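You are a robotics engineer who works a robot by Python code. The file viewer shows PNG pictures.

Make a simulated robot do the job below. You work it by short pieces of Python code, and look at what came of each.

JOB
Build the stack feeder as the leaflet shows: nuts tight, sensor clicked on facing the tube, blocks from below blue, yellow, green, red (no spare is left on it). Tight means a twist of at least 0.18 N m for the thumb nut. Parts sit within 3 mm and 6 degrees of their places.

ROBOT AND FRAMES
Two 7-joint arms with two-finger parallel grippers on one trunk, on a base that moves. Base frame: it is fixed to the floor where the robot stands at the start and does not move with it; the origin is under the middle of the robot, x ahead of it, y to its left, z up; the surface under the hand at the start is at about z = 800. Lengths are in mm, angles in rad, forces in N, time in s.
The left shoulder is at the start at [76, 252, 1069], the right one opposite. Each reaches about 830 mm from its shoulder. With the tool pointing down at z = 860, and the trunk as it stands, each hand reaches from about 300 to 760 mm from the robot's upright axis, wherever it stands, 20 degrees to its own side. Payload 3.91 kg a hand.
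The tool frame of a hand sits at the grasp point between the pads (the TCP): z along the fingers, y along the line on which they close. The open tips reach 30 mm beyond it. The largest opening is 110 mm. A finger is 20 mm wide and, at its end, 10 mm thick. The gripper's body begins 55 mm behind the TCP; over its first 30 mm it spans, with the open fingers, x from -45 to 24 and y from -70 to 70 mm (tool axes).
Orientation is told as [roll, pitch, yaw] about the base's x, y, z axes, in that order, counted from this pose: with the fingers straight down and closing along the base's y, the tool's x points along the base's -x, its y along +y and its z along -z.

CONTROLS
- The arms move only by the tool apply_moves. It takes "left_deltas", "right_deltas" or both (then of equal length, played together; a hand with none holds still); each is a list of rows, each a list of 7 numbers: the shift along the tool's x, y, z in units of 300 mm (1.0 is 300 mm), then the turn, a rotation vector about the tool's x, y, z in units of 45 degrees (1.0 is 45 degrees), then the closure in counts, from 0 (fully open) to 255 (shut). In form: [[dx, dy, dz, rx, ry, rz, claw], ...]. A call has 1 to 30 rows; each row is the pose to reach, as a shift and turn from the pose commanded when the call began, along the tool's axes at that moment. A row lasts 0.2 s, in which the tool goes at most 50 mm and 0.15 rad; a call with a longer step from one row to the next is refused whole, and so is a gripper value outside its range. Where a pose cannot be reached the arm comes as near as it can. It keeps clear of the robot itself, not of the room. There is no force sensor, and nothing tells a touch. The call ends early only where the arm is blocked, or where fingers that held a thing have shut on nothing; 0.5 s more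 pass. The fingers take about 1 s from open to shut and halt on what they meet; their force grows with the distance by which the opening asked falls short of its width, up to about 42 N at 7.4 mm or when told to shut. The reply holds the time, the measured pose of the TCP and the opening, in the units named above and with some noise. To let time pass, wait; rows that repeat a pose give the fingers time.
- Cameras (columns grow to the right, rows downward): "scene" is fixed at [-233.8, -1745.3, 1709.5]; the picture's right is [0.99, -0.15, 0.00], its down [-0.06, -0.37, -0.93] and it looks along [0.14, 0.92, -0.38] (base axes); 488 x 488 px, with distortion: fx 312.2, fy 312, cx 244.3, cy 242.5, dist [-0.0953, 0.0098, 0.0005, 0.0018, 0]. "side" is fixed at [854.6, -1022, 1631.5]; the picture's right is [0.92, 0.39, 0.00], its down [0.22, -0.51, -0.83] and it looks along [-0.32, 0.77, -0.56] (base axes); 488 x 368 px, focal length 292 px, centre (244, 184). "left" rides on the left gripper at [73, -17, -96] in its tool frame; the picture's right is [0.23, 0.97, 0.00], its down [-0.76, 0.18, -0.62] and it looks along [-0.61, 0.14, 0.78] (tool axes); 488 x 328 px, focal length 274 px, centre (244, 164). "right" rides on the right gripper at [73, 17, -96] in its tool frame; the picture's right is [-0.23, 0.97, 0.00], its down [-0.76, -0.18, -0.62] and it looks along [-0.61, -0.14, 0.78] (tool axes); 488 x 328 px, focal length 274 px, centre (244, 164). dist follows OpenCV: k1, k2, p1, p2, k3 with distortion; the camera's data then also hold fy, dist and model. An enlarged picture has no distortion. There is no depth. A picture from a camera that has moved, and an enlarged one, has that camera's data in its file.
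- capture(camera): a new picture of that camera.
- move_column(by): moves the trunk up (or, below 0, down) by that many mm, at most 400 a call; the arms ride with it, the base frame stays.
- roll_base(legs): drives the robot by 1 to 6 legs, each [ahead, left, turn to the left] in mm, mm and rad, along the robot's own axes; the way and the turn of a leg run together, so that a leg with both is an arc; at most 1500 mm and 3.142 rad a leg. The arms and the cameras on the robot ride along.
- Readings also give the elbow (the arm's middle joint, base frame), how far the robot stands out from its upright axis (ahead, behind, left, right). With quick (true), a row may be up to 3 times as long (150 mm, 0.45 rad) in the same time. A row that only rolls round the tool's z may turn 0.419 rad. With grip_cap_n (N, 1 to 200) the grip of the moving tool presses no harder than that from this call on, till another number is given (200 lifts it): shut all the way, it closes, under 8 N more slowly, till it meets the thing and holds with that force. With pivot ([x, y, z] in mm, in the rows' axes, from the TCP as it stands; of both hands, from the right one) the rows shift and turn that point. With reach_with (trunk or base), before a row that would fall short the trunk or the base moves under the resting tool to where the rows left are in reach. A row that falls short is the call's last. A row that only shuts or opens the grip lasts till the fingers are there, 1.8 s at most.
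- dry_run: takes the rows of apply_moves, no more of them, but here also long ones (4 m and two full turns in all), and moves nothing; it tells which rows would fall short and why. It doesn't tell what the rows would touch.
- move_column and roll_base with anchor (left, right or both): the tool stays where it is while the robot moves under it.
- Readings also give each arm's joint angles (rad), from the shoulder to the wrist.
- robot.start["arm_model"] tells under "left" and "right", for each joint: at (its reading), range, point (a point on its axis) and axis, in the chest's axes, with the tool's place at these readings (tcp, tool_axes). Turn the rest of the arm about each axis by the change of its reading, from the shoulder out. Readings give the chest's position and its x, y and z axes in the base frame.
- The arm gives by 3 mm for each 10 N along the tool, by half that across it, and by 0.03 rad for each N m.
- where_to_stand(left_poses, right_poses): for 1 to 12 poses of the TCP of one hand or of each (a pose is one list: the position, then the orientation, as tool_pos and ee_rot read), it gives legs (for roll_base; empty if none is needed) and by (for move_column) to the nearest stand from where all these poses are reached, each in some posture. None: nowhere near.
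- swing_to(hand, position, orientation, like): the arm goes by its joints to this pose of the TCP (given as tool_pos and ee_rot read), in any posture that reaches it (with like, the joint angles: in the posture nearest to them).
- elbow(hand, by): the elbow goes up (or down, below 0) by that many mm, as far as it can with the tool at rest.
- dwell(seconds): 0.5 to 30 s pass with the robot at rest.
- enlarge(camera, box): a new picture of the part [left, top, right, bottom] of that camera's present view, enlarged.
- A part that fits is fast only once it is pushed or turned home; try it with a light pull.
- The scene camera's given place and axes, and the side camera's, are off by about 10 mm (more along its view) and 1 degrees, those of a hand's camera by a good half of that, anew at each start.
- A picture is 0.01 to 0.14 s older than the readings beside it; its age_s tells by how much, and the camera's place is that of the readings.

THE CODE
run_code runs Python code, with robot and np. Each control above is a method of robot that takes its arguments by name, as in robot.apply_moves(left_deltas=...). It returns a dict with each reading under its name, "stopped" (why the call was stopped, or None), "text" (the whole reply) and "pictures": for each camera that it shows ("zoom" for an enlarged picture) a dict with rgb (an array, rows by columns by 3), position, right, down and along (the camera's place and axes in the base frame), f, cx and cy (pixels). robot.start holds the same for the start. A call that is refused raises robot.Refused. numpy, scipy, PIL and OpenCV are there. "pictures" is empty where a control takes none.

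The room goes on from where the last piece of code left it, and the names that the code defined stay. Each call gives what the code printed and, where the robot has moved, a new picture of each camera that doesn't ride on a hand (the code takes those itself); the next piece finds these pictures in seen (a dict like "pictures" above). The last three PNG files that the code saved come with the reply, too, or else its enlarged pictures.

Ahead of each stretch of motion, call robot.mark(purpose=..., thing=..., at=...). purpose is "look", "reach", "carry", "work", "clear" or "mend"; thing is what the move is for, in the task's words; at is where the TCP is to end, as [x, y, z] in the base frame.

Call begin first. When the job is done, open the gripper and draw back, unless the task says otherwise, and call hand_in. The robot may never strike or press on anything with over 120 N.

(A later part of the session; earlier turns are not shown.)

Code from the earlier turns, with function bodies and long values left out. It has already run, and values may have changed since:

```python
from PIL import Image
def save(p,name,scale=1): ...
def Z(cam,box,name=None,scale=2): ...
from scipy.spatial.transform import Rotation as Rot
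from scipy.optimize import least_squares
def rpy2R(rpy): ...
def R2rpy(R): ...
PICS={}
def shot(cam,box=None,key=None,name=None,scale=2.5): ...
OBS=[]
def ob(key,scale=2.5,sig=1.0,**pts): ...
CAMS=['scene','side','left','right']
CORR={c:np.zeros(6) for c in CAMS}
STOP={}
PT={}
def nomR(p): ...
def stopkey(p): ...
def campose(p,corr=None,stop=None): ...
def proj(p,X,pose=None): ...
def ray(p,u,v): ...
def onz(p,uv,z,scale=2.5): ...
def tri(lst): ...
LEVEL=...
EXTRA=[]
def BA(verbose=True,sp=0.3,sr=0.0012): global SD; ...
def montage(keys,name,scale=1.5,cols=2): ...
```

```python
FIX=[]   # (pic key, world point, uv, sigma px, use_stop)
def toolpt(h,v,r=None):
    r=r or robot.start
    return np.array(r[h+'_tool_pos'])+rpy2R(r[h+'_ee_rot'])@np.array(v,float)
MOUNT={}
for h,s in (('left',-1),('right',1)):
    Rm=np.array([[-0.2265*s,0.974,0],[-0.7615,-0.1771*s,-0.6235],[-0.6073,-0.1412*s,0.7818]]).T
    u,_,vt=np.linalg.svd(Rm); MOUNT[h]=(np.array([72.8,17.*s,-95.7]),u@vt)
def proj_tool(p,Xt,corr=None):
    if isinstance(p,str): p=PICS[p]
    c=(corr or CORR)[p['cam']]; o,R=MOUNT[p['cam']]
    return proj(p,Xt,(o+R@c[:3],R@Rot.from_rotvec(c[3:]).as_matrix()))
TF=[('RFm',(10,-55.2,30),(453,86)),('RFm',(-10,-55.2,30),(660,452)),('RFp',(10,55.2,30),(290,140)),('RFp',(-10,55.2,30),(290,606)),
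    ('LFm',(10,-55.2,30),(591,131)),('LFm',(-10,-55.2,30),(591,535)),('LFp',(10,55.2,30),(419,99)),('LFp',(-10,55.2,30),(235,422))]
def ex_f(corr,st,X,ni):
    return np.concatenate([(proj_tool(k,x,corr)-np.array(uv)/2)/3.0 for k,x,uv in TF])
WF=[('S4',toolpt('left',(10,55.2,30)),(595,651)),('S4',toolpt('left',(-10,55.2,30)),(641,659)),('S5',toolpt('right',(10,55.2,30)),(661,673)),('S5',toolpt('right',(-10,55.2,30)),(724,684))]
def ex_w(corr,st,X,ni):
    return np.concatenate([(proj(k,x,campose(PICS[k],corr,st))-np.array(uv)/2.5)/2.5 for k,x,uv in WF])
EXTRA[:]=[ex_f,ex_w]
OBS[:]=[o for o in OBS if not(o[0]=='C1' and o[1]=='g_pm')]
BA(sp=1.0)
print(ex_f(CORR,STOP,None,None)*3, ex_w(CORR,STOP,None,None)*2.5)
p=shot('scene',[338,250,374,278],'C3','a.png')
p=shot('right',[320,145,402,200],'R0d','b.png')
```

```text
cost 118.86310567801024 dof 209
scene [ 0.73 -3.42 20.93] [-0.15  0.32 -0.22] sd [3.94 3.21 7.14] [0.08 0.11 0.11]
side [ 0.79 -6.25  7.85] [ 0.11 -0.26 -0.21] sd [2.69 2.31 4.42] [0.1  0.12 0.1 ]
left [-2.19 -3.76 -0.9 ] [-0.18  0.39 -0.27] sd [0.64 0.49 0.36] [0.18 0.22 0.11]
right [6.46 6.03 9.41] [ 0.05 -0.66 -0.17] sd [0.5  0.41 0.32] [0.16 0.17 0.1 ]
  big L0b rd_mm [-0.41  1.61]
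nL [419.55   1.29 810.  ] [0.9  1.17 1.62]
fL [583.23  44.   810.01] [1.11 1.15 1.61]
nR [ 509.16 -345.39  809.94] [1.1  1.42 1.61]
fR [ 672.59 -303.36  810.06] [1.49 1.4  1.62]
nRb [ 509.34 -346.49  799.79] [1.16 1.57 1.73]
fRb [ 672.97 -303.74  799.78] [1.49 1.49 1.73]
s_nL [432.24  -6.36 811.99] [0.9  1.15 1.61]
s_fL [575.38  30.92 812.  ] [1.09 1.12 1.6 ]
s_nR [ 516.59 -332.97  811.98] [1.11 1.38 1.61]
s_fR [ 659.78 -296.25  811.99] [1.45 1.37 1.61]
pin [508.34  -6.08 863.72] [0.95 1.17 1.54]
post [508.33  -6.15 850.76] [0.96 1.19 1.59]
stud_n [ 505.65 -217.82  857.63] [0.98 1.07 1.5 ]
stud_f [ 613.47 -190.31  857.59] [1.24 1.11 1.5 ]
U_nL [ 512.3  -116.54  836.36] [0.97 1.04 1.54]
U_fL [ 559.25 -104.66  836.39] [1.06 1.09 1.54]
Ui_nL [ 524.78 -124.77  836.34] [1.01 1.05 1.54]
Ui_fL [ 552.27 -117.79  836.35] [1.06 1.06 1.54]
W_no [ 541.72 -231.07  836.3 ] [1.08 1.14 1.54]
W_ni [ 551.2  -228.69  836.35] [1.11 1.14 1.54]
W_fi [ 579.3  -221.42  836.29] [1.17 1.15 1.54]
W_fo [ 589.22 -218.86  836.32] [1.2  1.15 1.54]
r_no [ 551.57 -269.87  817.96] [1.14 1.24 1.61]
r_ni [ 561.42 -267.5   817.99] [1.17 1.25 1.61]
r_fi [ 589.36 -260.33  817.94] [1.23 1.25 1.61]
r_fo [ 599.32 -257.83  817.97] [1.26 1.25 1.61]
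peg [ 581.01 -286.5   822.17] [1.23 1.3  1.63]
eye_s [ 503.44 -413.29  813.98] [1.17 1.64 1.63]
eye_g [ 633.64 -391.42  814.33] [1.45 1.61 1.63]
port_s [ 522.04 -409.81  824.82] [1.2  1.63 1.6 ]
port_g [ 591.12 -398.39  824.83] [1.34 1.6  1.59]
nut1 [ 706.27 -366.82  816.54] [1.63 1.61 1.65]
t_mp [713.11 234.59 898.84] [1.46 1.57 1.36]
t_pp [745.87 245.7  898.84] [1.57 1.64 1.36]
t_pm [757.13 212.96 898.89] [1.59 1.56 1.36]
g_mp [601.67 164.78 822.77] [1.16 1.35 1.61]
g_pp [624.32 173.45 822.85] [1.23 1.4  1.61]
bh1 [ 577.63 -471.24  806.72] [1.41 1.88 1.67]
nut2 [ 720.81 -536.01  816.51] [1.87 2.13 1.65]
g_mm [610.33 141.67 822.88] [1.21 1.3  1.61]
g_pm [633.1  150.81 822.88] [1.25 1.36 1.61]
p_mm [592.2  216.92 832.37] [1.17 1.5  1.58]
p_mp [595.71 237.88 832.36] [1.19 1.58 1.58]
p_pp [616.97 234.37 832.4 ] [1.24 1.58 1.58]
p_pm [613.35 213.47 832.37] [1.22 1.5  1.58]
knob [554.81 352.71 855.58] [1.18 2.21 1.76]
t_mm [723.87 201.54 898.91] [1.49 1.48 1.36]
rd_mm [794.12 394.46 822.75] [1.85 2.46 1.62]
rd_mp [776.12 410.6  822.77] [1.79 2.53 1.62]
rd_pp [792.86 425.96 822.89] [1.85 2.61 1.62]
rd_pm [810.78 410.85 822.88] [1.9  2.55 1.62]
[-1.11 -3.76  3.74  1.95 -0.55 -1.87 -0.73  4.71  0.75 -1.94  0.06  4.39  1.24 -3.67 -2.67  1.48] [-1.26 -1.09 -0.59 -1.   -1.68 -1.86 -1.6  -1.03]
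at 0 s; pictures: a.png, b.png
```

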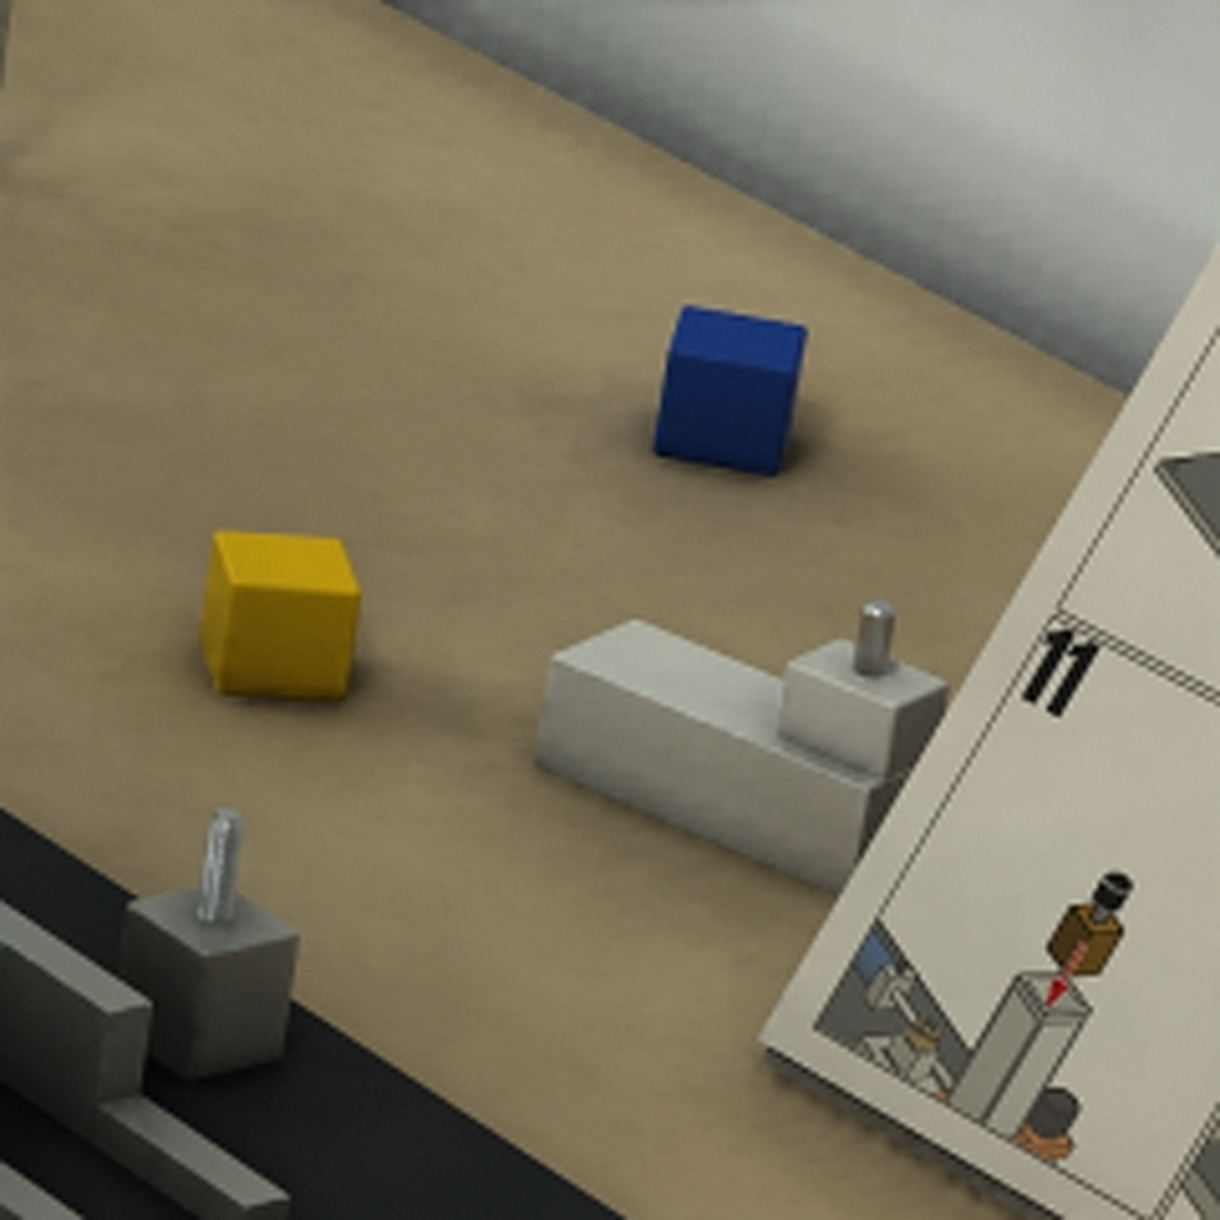

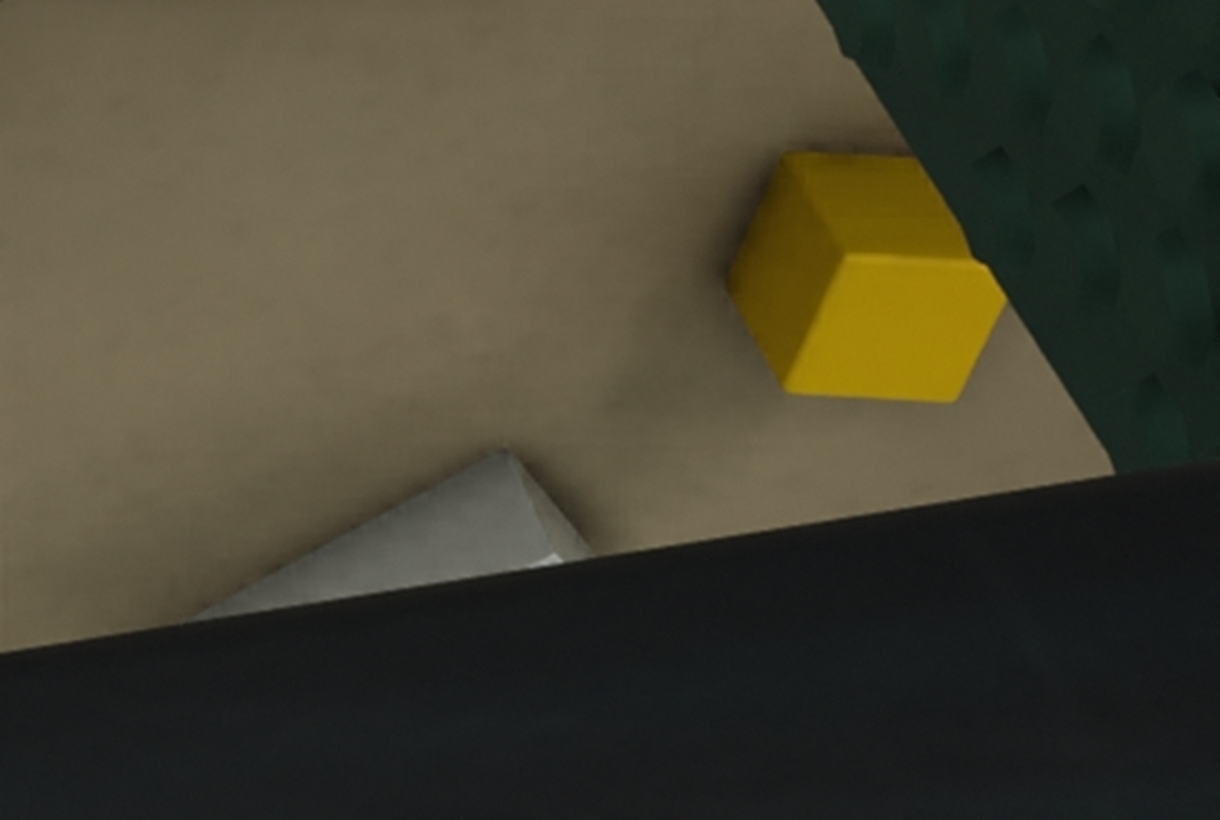

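```python
shot('side',[292,200,372,280],'S6'); shot('side',[296,270,392,366],'S7'); shot('scene',[355,225,455,325],'C4'); shot('side',None,'S0')
ob('C3',pu_a=(553,657),pu_b=(636,619),pu_ab=(536,764),y_mp=(217,530),y_pp=(341,538),y_pm=(361,594),y_mm=(234,585))
ob('S6',pu_a=(347,294),pu_b=(425,290),pu_ab=(341,346),y_mp=(240,202),y_pp=(278,165),y_pm=(333,191),y_mm=(297,227),lf_bl=(211,543))
ob('R0d',sig=2,pu_ab=(508,448),y_mm=(846,254),y_pm=(784,392),y_pp=(956,403))
ob('C4',scale=2,lf_bl=(51,495),lf_tl=(279,102),lf_tr=(918,351),lf_br=(622,828))
ob('S7',lf_tr=(1046,380),lf_br=(229,879))
ob('S0',scale=1,lf_tl=(350.5,197))
BA(False,sp=1.0)
for n in ['pu_a','pu_b','pu_ab','y_mp','y_pp','y_pm','y_mm','lf_bl','lf_tl','lf_tr','lf_br']: print(n,PT[n])
zb=PT['pu_a'][2]
print('rear',onz('C3',(871,786),zb),'bossbase',onz('C3',(779,737),zb),onz('C3',(884,779),zb))
for z in (836,838,840):
    print(z,[onz('C3',q,z) for q in [(789,663),(840,640),(949,686),(896,709),(872,669)]])
print('blue',[onz('L0b',q,823) for q in [(107,475),(162,511),(120,545),(64,509)]],[onz('C3',q,823) for q in [(686,306),(808,325),(797,373),(671,352)]])
print('edge',onz('S3',(360,5),800),onz('S3',(65,910),800),onz('S1',(1170,265),800),onz('S1',(10,175),800))
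```

```text
cost 908.3453265251624 dof 228
scene [ 0.85 -5.84 20.91] [-0.19  0.31 -0.15] sd [3.68 2.82 6.94] [0.07 0.1  0.1 ]
side [ 1.18 -7.16  9.11] [ 0.09 -0.27 -0.23] sd [2.59 2.13 4.31] [0.09 0.11 0.09]
left [-2.27 -3.78 -0.87] [-0.19  0.41 -0.26] sd [0.64 0.49 0.36] [0.18 0.22 0.11]
right [6.08 6.   9.34] [ 0.02 -0.52 -0.14] sd [0.43 0.39 0.31] [0.15 0.15 0.1 ]
  big L0b rd_mm [-0.41  1.57]
  big C3 y_pp [-1.81 -1.47]
  big C3 y_mm [1.4  1.68]
  big S6 y_mp [ -0.11 -13.34]
  big S6 y_pp [20.61  9.56]
  big S6 y_pm [-11.08  13.54]
  big S6 y_mm [-19.18 -10.93]
pu_a [740.84 -73.06 823.59]
pu_b [765.81 -58.38 822.77]
pu_ab [741.87 -71.23 799.11]
y_mp [690.08 -31.62 833.99]
y_pp [721.94 -19.58 825.55]
y_pm [717.95 -39.81 822.66]
y_mm [695.26 -32.88 821.74]
lf_bl [ 723.96 -191.85  804.93]
lf_tl [ 866.14 -150.15 1064.15]
lf_tr [ 990.84 -547.81 1063.62]
lf_br [ 847.11 -591.96  804.53]
rear [ 774.45 -133.3   823.59] bossbase [ 767.32 -111.67  823.59] [ 778.36 -130.94  823.59]
836 [array([ 770.75, -105.37,  836.  ]), array([785.43, -97.5 , 836.  ]), array([ 796.15, -118.88,  836.  ]), array([ 781.18, -126.52,  836.  ]), array([ 785.24, -110.03,  836.  ])]
838 [array([ 768.46, -109.09,  838.  ]), array([ 783.1 , -101.24,  838.  ]), array([ 793.79, -122.57,  838.  ]), array([ 778.86, -130.19,  838.  ]), array([ 782.91, -113.74,  838.  ])]
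840 [array([ 766.16, -112.8 ,  840.  ]), array([ 780.77, -104.97,  840.  ]), array([ 791.44, -126.26,  840.  ]), array([ 776.54, -133.86,  840.  ]), array([ 780.57, -117.44,  840.  ])]
blue [array([832.65,  57.12, 823.  ]), array([846.03,  76.41, 823.  ]), array([866.88,  63.2 , 823.  ]), array([852.87,  43.47, 823.  ])] [array([847.67,  78.4 , 823.  ]), array([868.27,  65.84, 823.  ]), array([854.11,  43.89, 823.  ]), array([833.32,  57.28, 823.  ])]
edge [332.35  63.65 800.  ] [ 455.76 -418.18  800.  ] [835.48 504.8  800.  ] [425.37 400.37 800.  ]
at 0 s; pictures: 031_zoom.png, 032_zoom.png, 033_zoom.png
```

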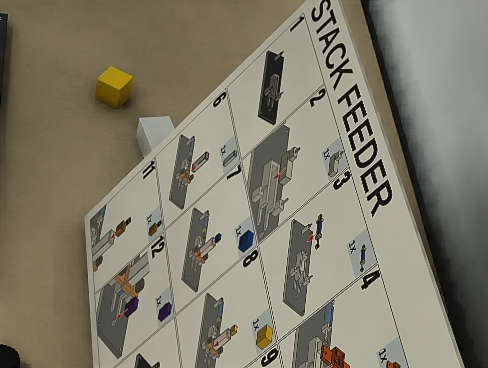

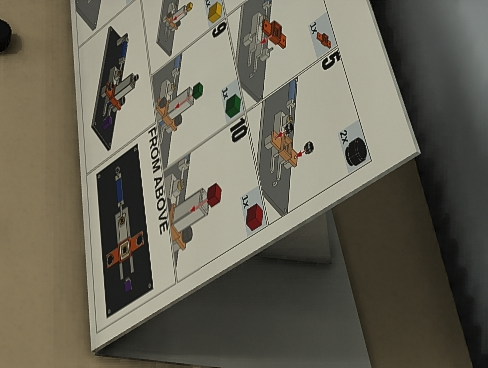

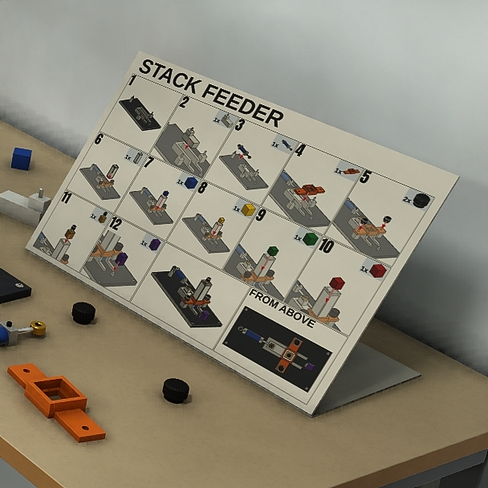

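```python
ob('S6',y_mp=(278,165),y_pp=(333,191),y_pm=(297,227),y_mm=(240,202))
ob('L0b',b_mm=(107,475),b_mp=(162,511),b_pp=(120,545),b_pm=(64,509)); ob('C3',b_mp=(686,306),b_pp=(808,325),b_pm=(797,373),b_mm=(671,352))
LEVEL[3]+=['y_mp','y_pp','y_pm','y_mm','b_mm','b_mp','b_pp','b_pm']
BA(False,sp=1.0)
d=np.radians
LP=[[783,-114,856,0,0,d(-61)],[541,-134,868,0,0,d(104.5)],[735,223,910,0,0,d(19)],[559.5,-204,1010,0,0,d(14.5)],[850,60,840,0,0,d(-35)],[793,410,840,0,0,d(-42)],[555,353,872,0,0,0],[604,225,845,0,0,d(80)],[581,-286,858,0,0,d(104.5)]]
RP=[[556,-404,835,0,0,d(9.5)],[521,-58,885,0,0,d(-75.5)],[590,-527,838,0,0,d(-80)],[559.5,-204,875,0,0,d(14.5)],[706,-367,836,0,0,0],[721,-536,836,0,0,0],[505.6,-218,880,0,0,0],[613,-190,880,0,0,0]]
print(robot.where_to_stand(left_poses=LP,right_poses=RP)['text'])
AM=robot.start['arm_model']
def fk(h,q):
    m=AM[h]; P=np.array(m['point'],float);A=np.array(m['axis'],float)
    R=np.eye(3);t=np.zeros(3);pts=[]
    for i in range(7):
        pts.append(R@P[i]+t)
        Ri=Rot.from_rotvec(A[i]/np.linalg.norm(A[i])*(q[i]-m['at'][i])).as_matrix()
        t=R@(P[i]-Ri@P[i])+t; R=R@Ri
    return R@np.array(m['tcp'])+t,R@np.array(m['tool_axes']).T,pts
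def ik(h,pos,R,chest,q0):
    co,cR=chest; rg=np.array(AM[h]['range'])
    def f(q):
        p,Rq,_=fk(h,q); return np.concatenate([co+cR@p-pos,300*Rot.from_matrix((cR@Rq).T@R).as_rotvec(),0.5*(q-q0)[:6]])
    best=None
    for j7 in (-2,0,2):
        qq=np.clip(np.array(list(q0[:6])+[j7]),rg[:,0]+1e-3,rg[:,1]-1e-3)
        s=least_squares(f,qq,bounds=(rg[:,0],rg[:,1]),max_nfev=40)
        if best is None or s.cost<best.cost: best=s
    return best.x,np.linalg.norm(best.fun[:6]),co+cR@fk(h,best.x)[2][3]
Rz=lambda a:Rot.from_rotvec([0,0,a]).as_matrix()
def chest_at(x,y,th): return np.array([x,y,0])+Rz(th)@np.array([59,0,1079.4]),Rz(th)@np.array(robot.start['chest axes']).T
ch=chest_at(150,-95,-0.14)
for h,PP in (('left',LP),('right',RP)):
    for p in PP:
        q,e,el=ik(h,np.array(p[:3]),rpy2R(p[3:]),ch,np.array(AM[h]['at'])); print(h,p[:3],q,round(e,2),el)
```

```text
cost 150.07256044702814 dof 240
scene [ 2.77 -4.57 19.12] [-0.15  0.26 -0.1 ] sd [3.52 2.62 6.74] [0.07 0.1  0.08]
side [-0.11 -6.72  7.05] [ 0.08 -0.22 -0.26] sd [2.47 1.86 4.24] [0.07 0.11 0.09]
left [-2.19 -3.91 -0.91] [-0.24  0.38 -0.26] sd [0.49 0.39 0.35] [0.14 0.16 0.1 ]
right [6.52 6.11 9.43] [ 0.08 -0.68 -0.18] sd [0.4  0.37 0.31] [0.14 0.14 0.09]
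  big L0b rd_mm [-0.39  1.63]
legs: [[300.0, -150.0, 0.0], [0.0, 0.0, -0.262]]
by: 100.0
left [783, -114, 856] [ 2.04  0.19 -1.48  1.06  1.46 -1.59 -0.06] 0.0 [ 593.21  129.3  1042.18]
left [541, -134, 868] [ 1.99  0.3  -1.47  2.01  1.48 -1.68 -2.63] 0.0 [ 591.04  169.01 1027.16]
left [735, 223, 910] [ 2.05  1.08 -1.38  1.63  1.54 -1.7   1.02] 0.0 [ 481.4   394.5  1061.24]
left [559.5, -204, 1010] [ 2.25  0.07 -1.31  1.66  1.72 -1.83  2.02] 0.0 [ 586.87   92.34 1118.27]
left [850, 60, 840] [ 1.99  0.45 -1.41  0.95  1.42 -1.58  0.02] 0.0 [ 584.38  217.07 1031.71]
left [793, 410, 840] [ 1.97  1.05 -1.43  0.95  1.51 -1.53 -0.7 ] 0.0 [ 485.36  389.8  1043.89]
left [555, 353, 872] [ 2.1   1.76 -1.57  2.14  1.56 -1.55  0.51] 0.0 [ 272.93  477.88 1069.92]
left [604, 225, 845] [ 1.97  1.39 -1.51  2.16  1.49 -1.51  2.31] 0.0 [ 393.92  450.05 1056.68]
left [581, -286, 858] [ 2.03 -0.14 -1.52  1.35  1.46 -1.61 -2.83] 0.0 [ 570.25   22.33 1038.94]
right [556, -404, 835] [ 2.15  0.97 -1.74  2.1  -1.63  1.43 -2.32] 0.0 [ 363.21 -640.9  1069.29]
right [521, -58, 885] [ 2.26 -0.02 -1.66  1.8  -1.47  1.45 -0.15] 0.0 [ 521.65 -364.76 1108.93]
right [590, -527, 838] [ 2.16  1.13 -1.74  1.83 -1.59  1.44 -1.18] 0.0 [ 316.77 -664.3  1069.7 ]
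right [559.5, -204, 875] [ 2.21  0.41 -1.67  1.99 -1.53  1.48 -1.96] 0.0 [ 488.73 -503.22 1091.57]
right [706, -367, 836] [ 2.16  0.57 -1.75  1.46 -1.53  1.41 -2.4 ] 0.0 [ 461.66 -549.74 1072.46]
right [721, -536, 836] [ 2.16  0.75 -1.77  1.2  -1.48  1.41 -2.85] 0.0 [ 421.63 -596.   1071.15]
right [505.6, -218, 880] [ 2.21  0.48 -1.65  2.2  -1.54  1.5  -1.57] 0.0 [ 477.18 -524.58 1091.13]
right [613, -190, 880] [ 2.22  0.32 -1.68  1.76 -1.49  1.47 -1.85] 0.0 [ 500.27 -475.99 1097.34]
at 0 s; pictures: scene, side
```

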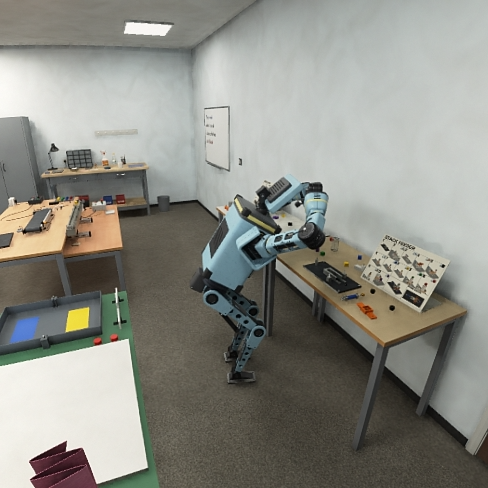

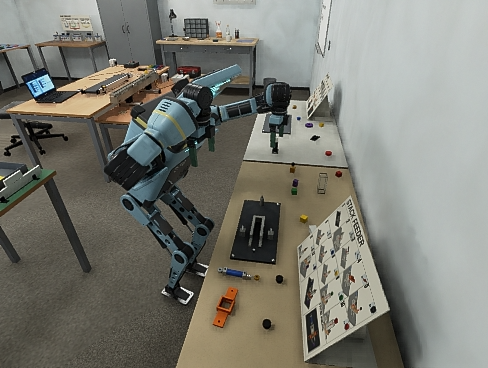

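```python
def show(r):
    for k in ('stopped','time_s','left_tool_pos','left_ee_rot','left_grip_width','left_joint angles','right_tool_pos','right_ee_rot','right_grip_width','right_joint angles','chest position','robot x, y, heading'):
        if k in r: print(k,r[k])
robot.mark(purpose='reach',thing='pusher',at=[680,-23,1095])
r=robot.roll_base(legs=[[156,-84,-0.14]]); print(r['text']); last=r
def cam2tool(p):
    o,Rm=MOUNT[p['cam']]; R=nomR(p)@Rm.T; return np.array(p['position'])-R@o,R
for h,k,n in (('left','L1','a.png'),('right','R1','b.png')):
    p=shot(h,None,k,n,2); P,R=cam2tool(p); print(h,P,R2rpy(R)*1000)
    for i in range(3):
        p=shot(h); P,R=cam2tool(p); print(h,P,R2rpy(R)*1000)
```

```text
time_s: 1.8
left_tool_pos: [678.7, -23.9, 1095.0]
left_ee_rot: [0.0, -0.001, -0.141]
left_grip_width: 109.8
left_joint angles: [2.358, 0.485, -1.237, 1.539, 1.782, -2.011, 1.136]
left_elbow: [569.3, 234.9, 1149.8]
right_tool_pos: [472.1, -377.1, 1167.6]
right_ee_rot: [0.001, 0.001, -0.142]
right_grip_width: 109.9
right_joint angles: [2.744, 0.873, -1.351, 1.957, -0.885, 2.011, -1.852]
right_elbow: [341.6, -615.9, 1210.8]
trunk travel left (down, up): [-332.0, 182.0]
robot x, y, heading: [144.2, -93.3, -0.14]
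stands out: [565.0, 310.0, 457.0, 560.0]
chest position: [206.1, -102.2, 1080.0]
chest axes: [[0.8408, -0.1195, -0.528], [0.141, 0.99, 0.0004], [0.5227, -0.0748, 0.8492]]
left [ 678.64  -21.62 1095.31] [   0.21    1.34 -140.42]
left [ 678.64  -21.62 1095.31] [   0.21    1.34 -140.42]
left [ 678.64  -21.62 1095.31] [   0.21    1.34 -140.42]
left [ 678.64  -21.62 1095.31] [   0.21    1.34 -140.42]
right [ 472.78 -376.4  1167.83] [   0.49   -0.56 -143.55]
right [ 472.78 -376.4  1167.83] [   0.49   -0.56 -143.55]
right [ 472.78 -376.4  1167.83] [   0.49   -0.56 -143.55]
right [ 472.78 -376.4  1167.83] [   0.49   -0.56 -143.55]
at 2 s; pictures: scene, side, a.png, b.png
```

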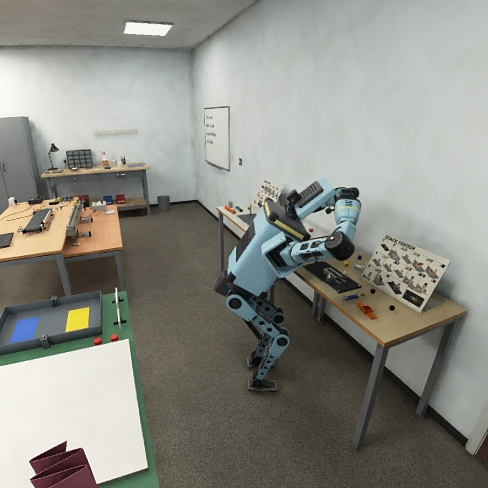

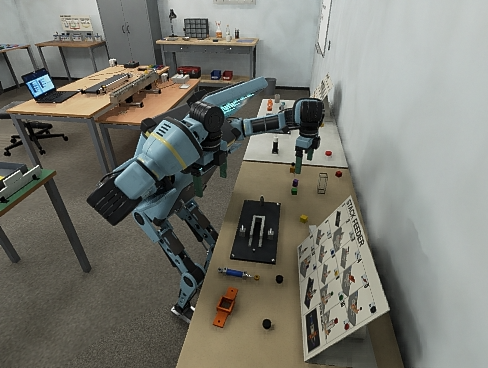

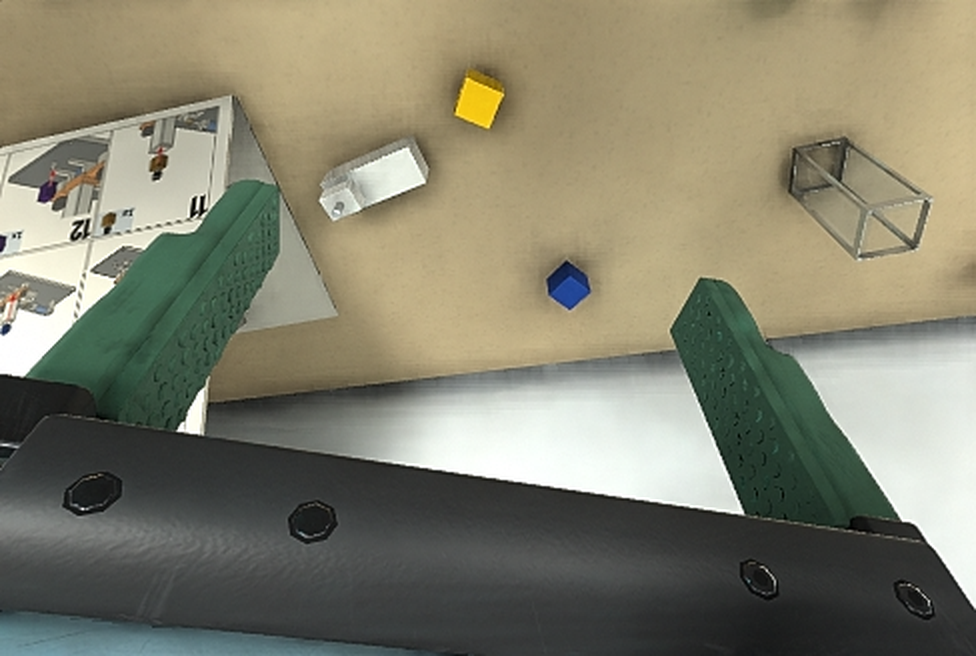

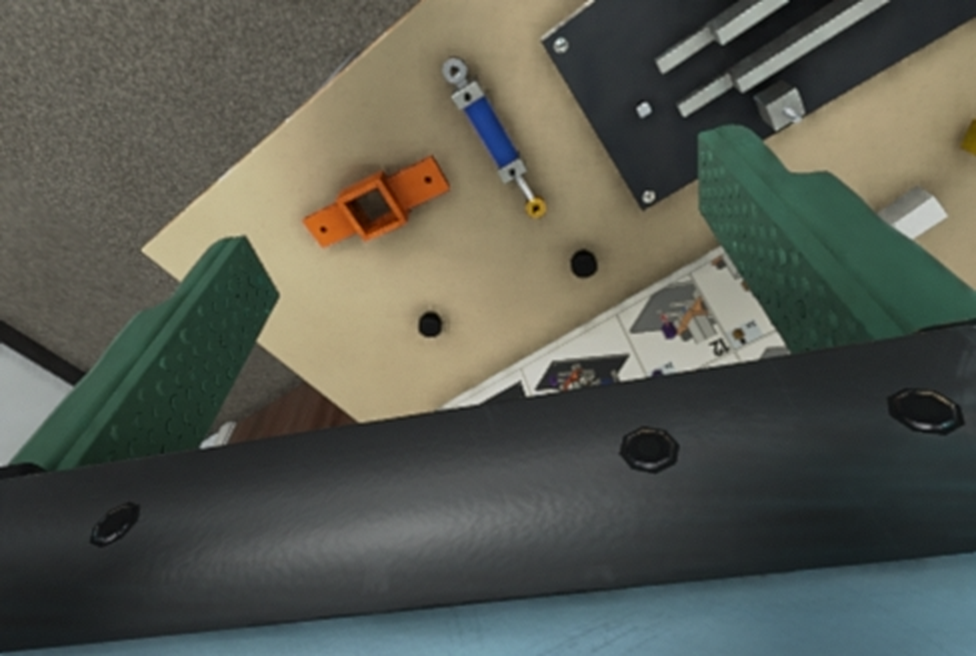

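```python
shot('left',[150,28,270,115],'L1a','a.png'); shot('right',[145,22,300,130],'R1a','b.png'); shot('right',[262,0,412,140],'R1b','c.png')
shot('left',[268,55,475,160],'L1b'); shot('side',[270,120,350,180],'S8'); shot('side',[160,150,240,210],'S9')
```

```text
at 2 s; pictures: a.png, b.png, c.png
```

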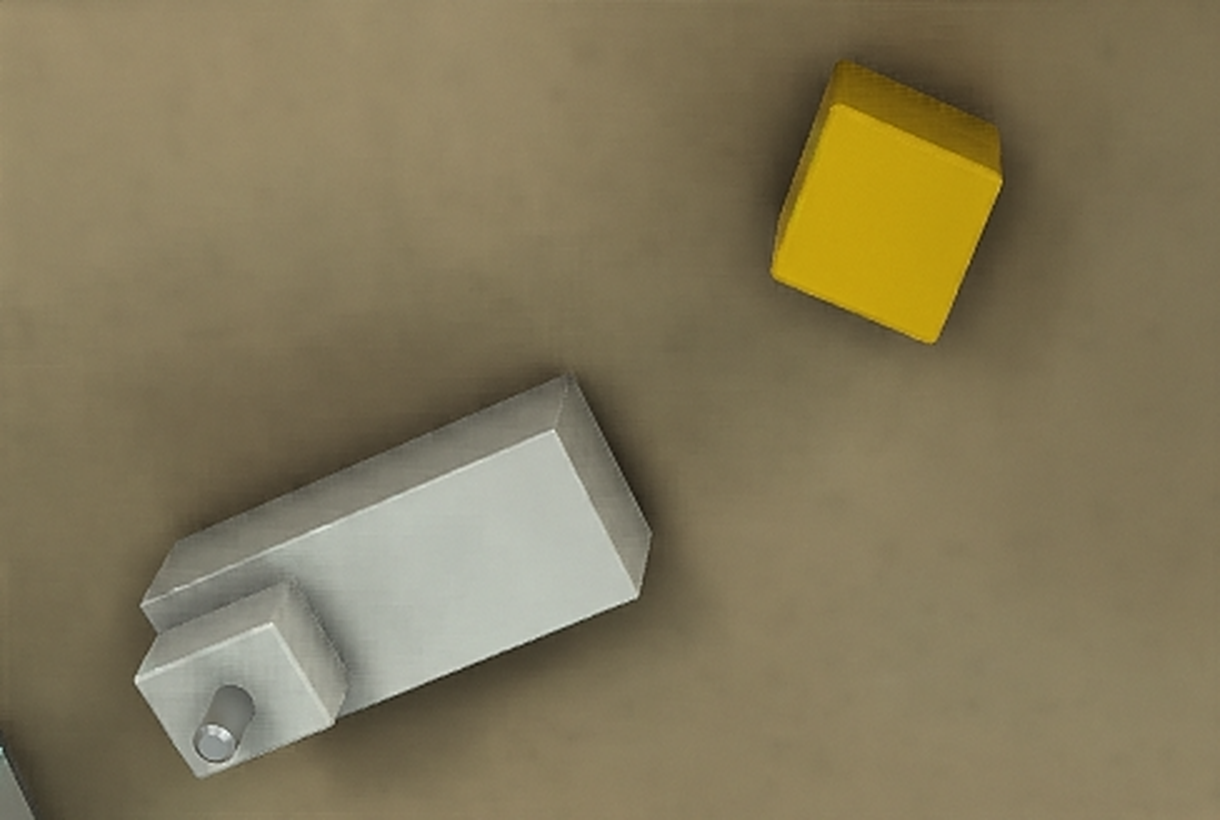

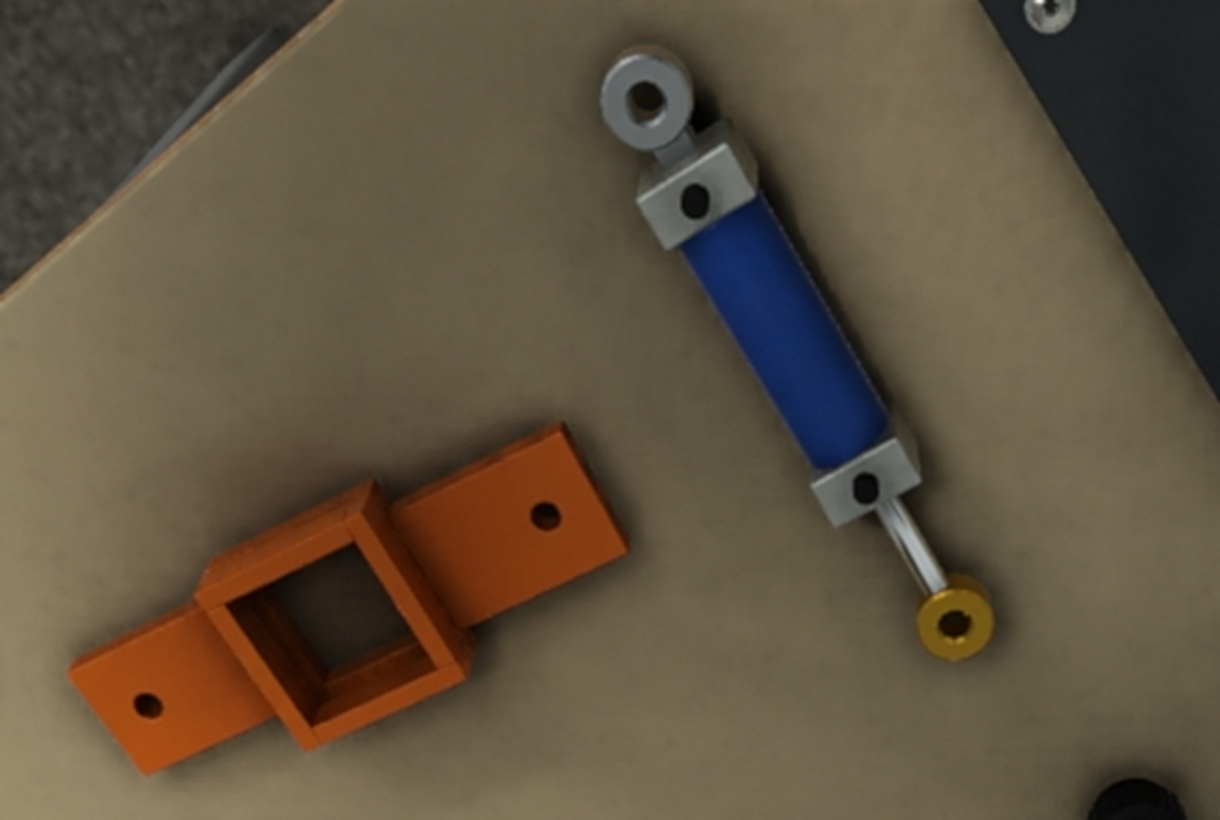

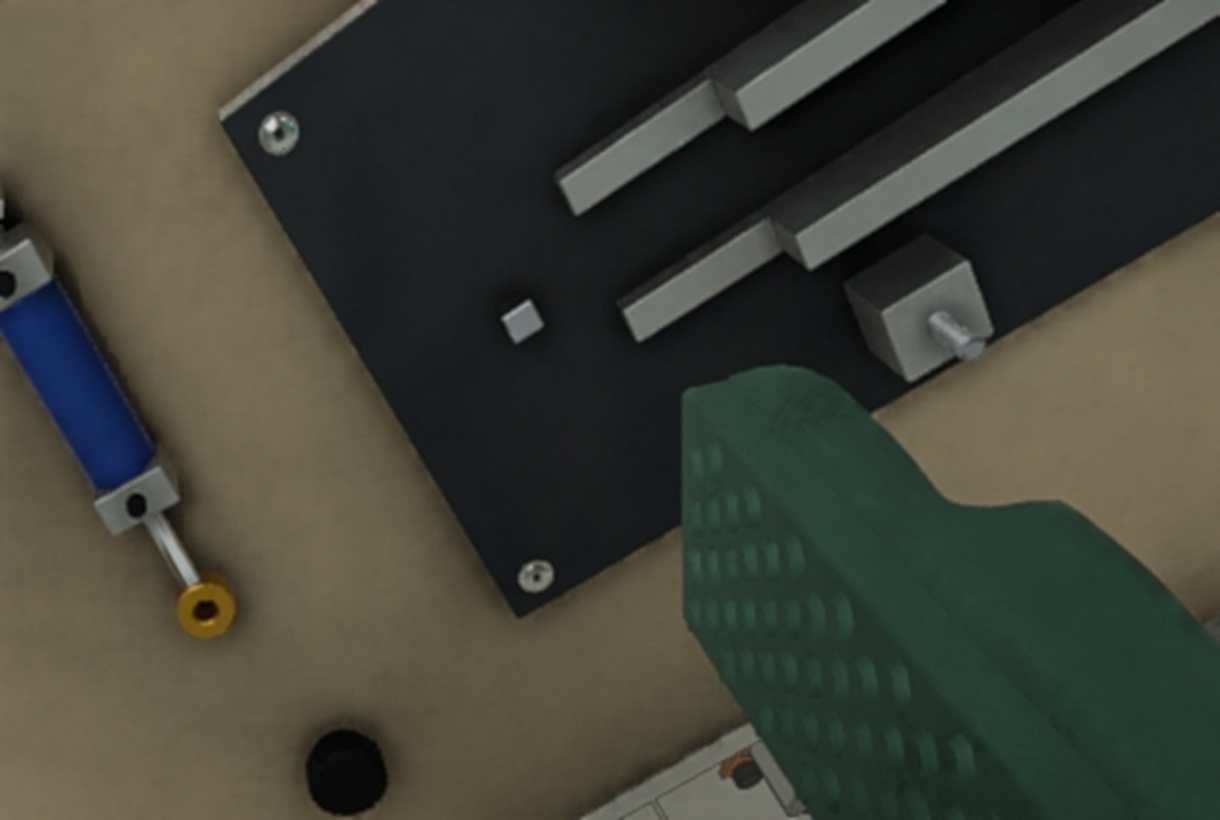

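```python
save(PICS['L1b'],'a.png',2.5); save(PICS['S8'],'b.png',2.5); save(PICS['S9'],'c.png',2.5)
```

```text
at 2 s; pictures: a.png, b.png, c.png
```

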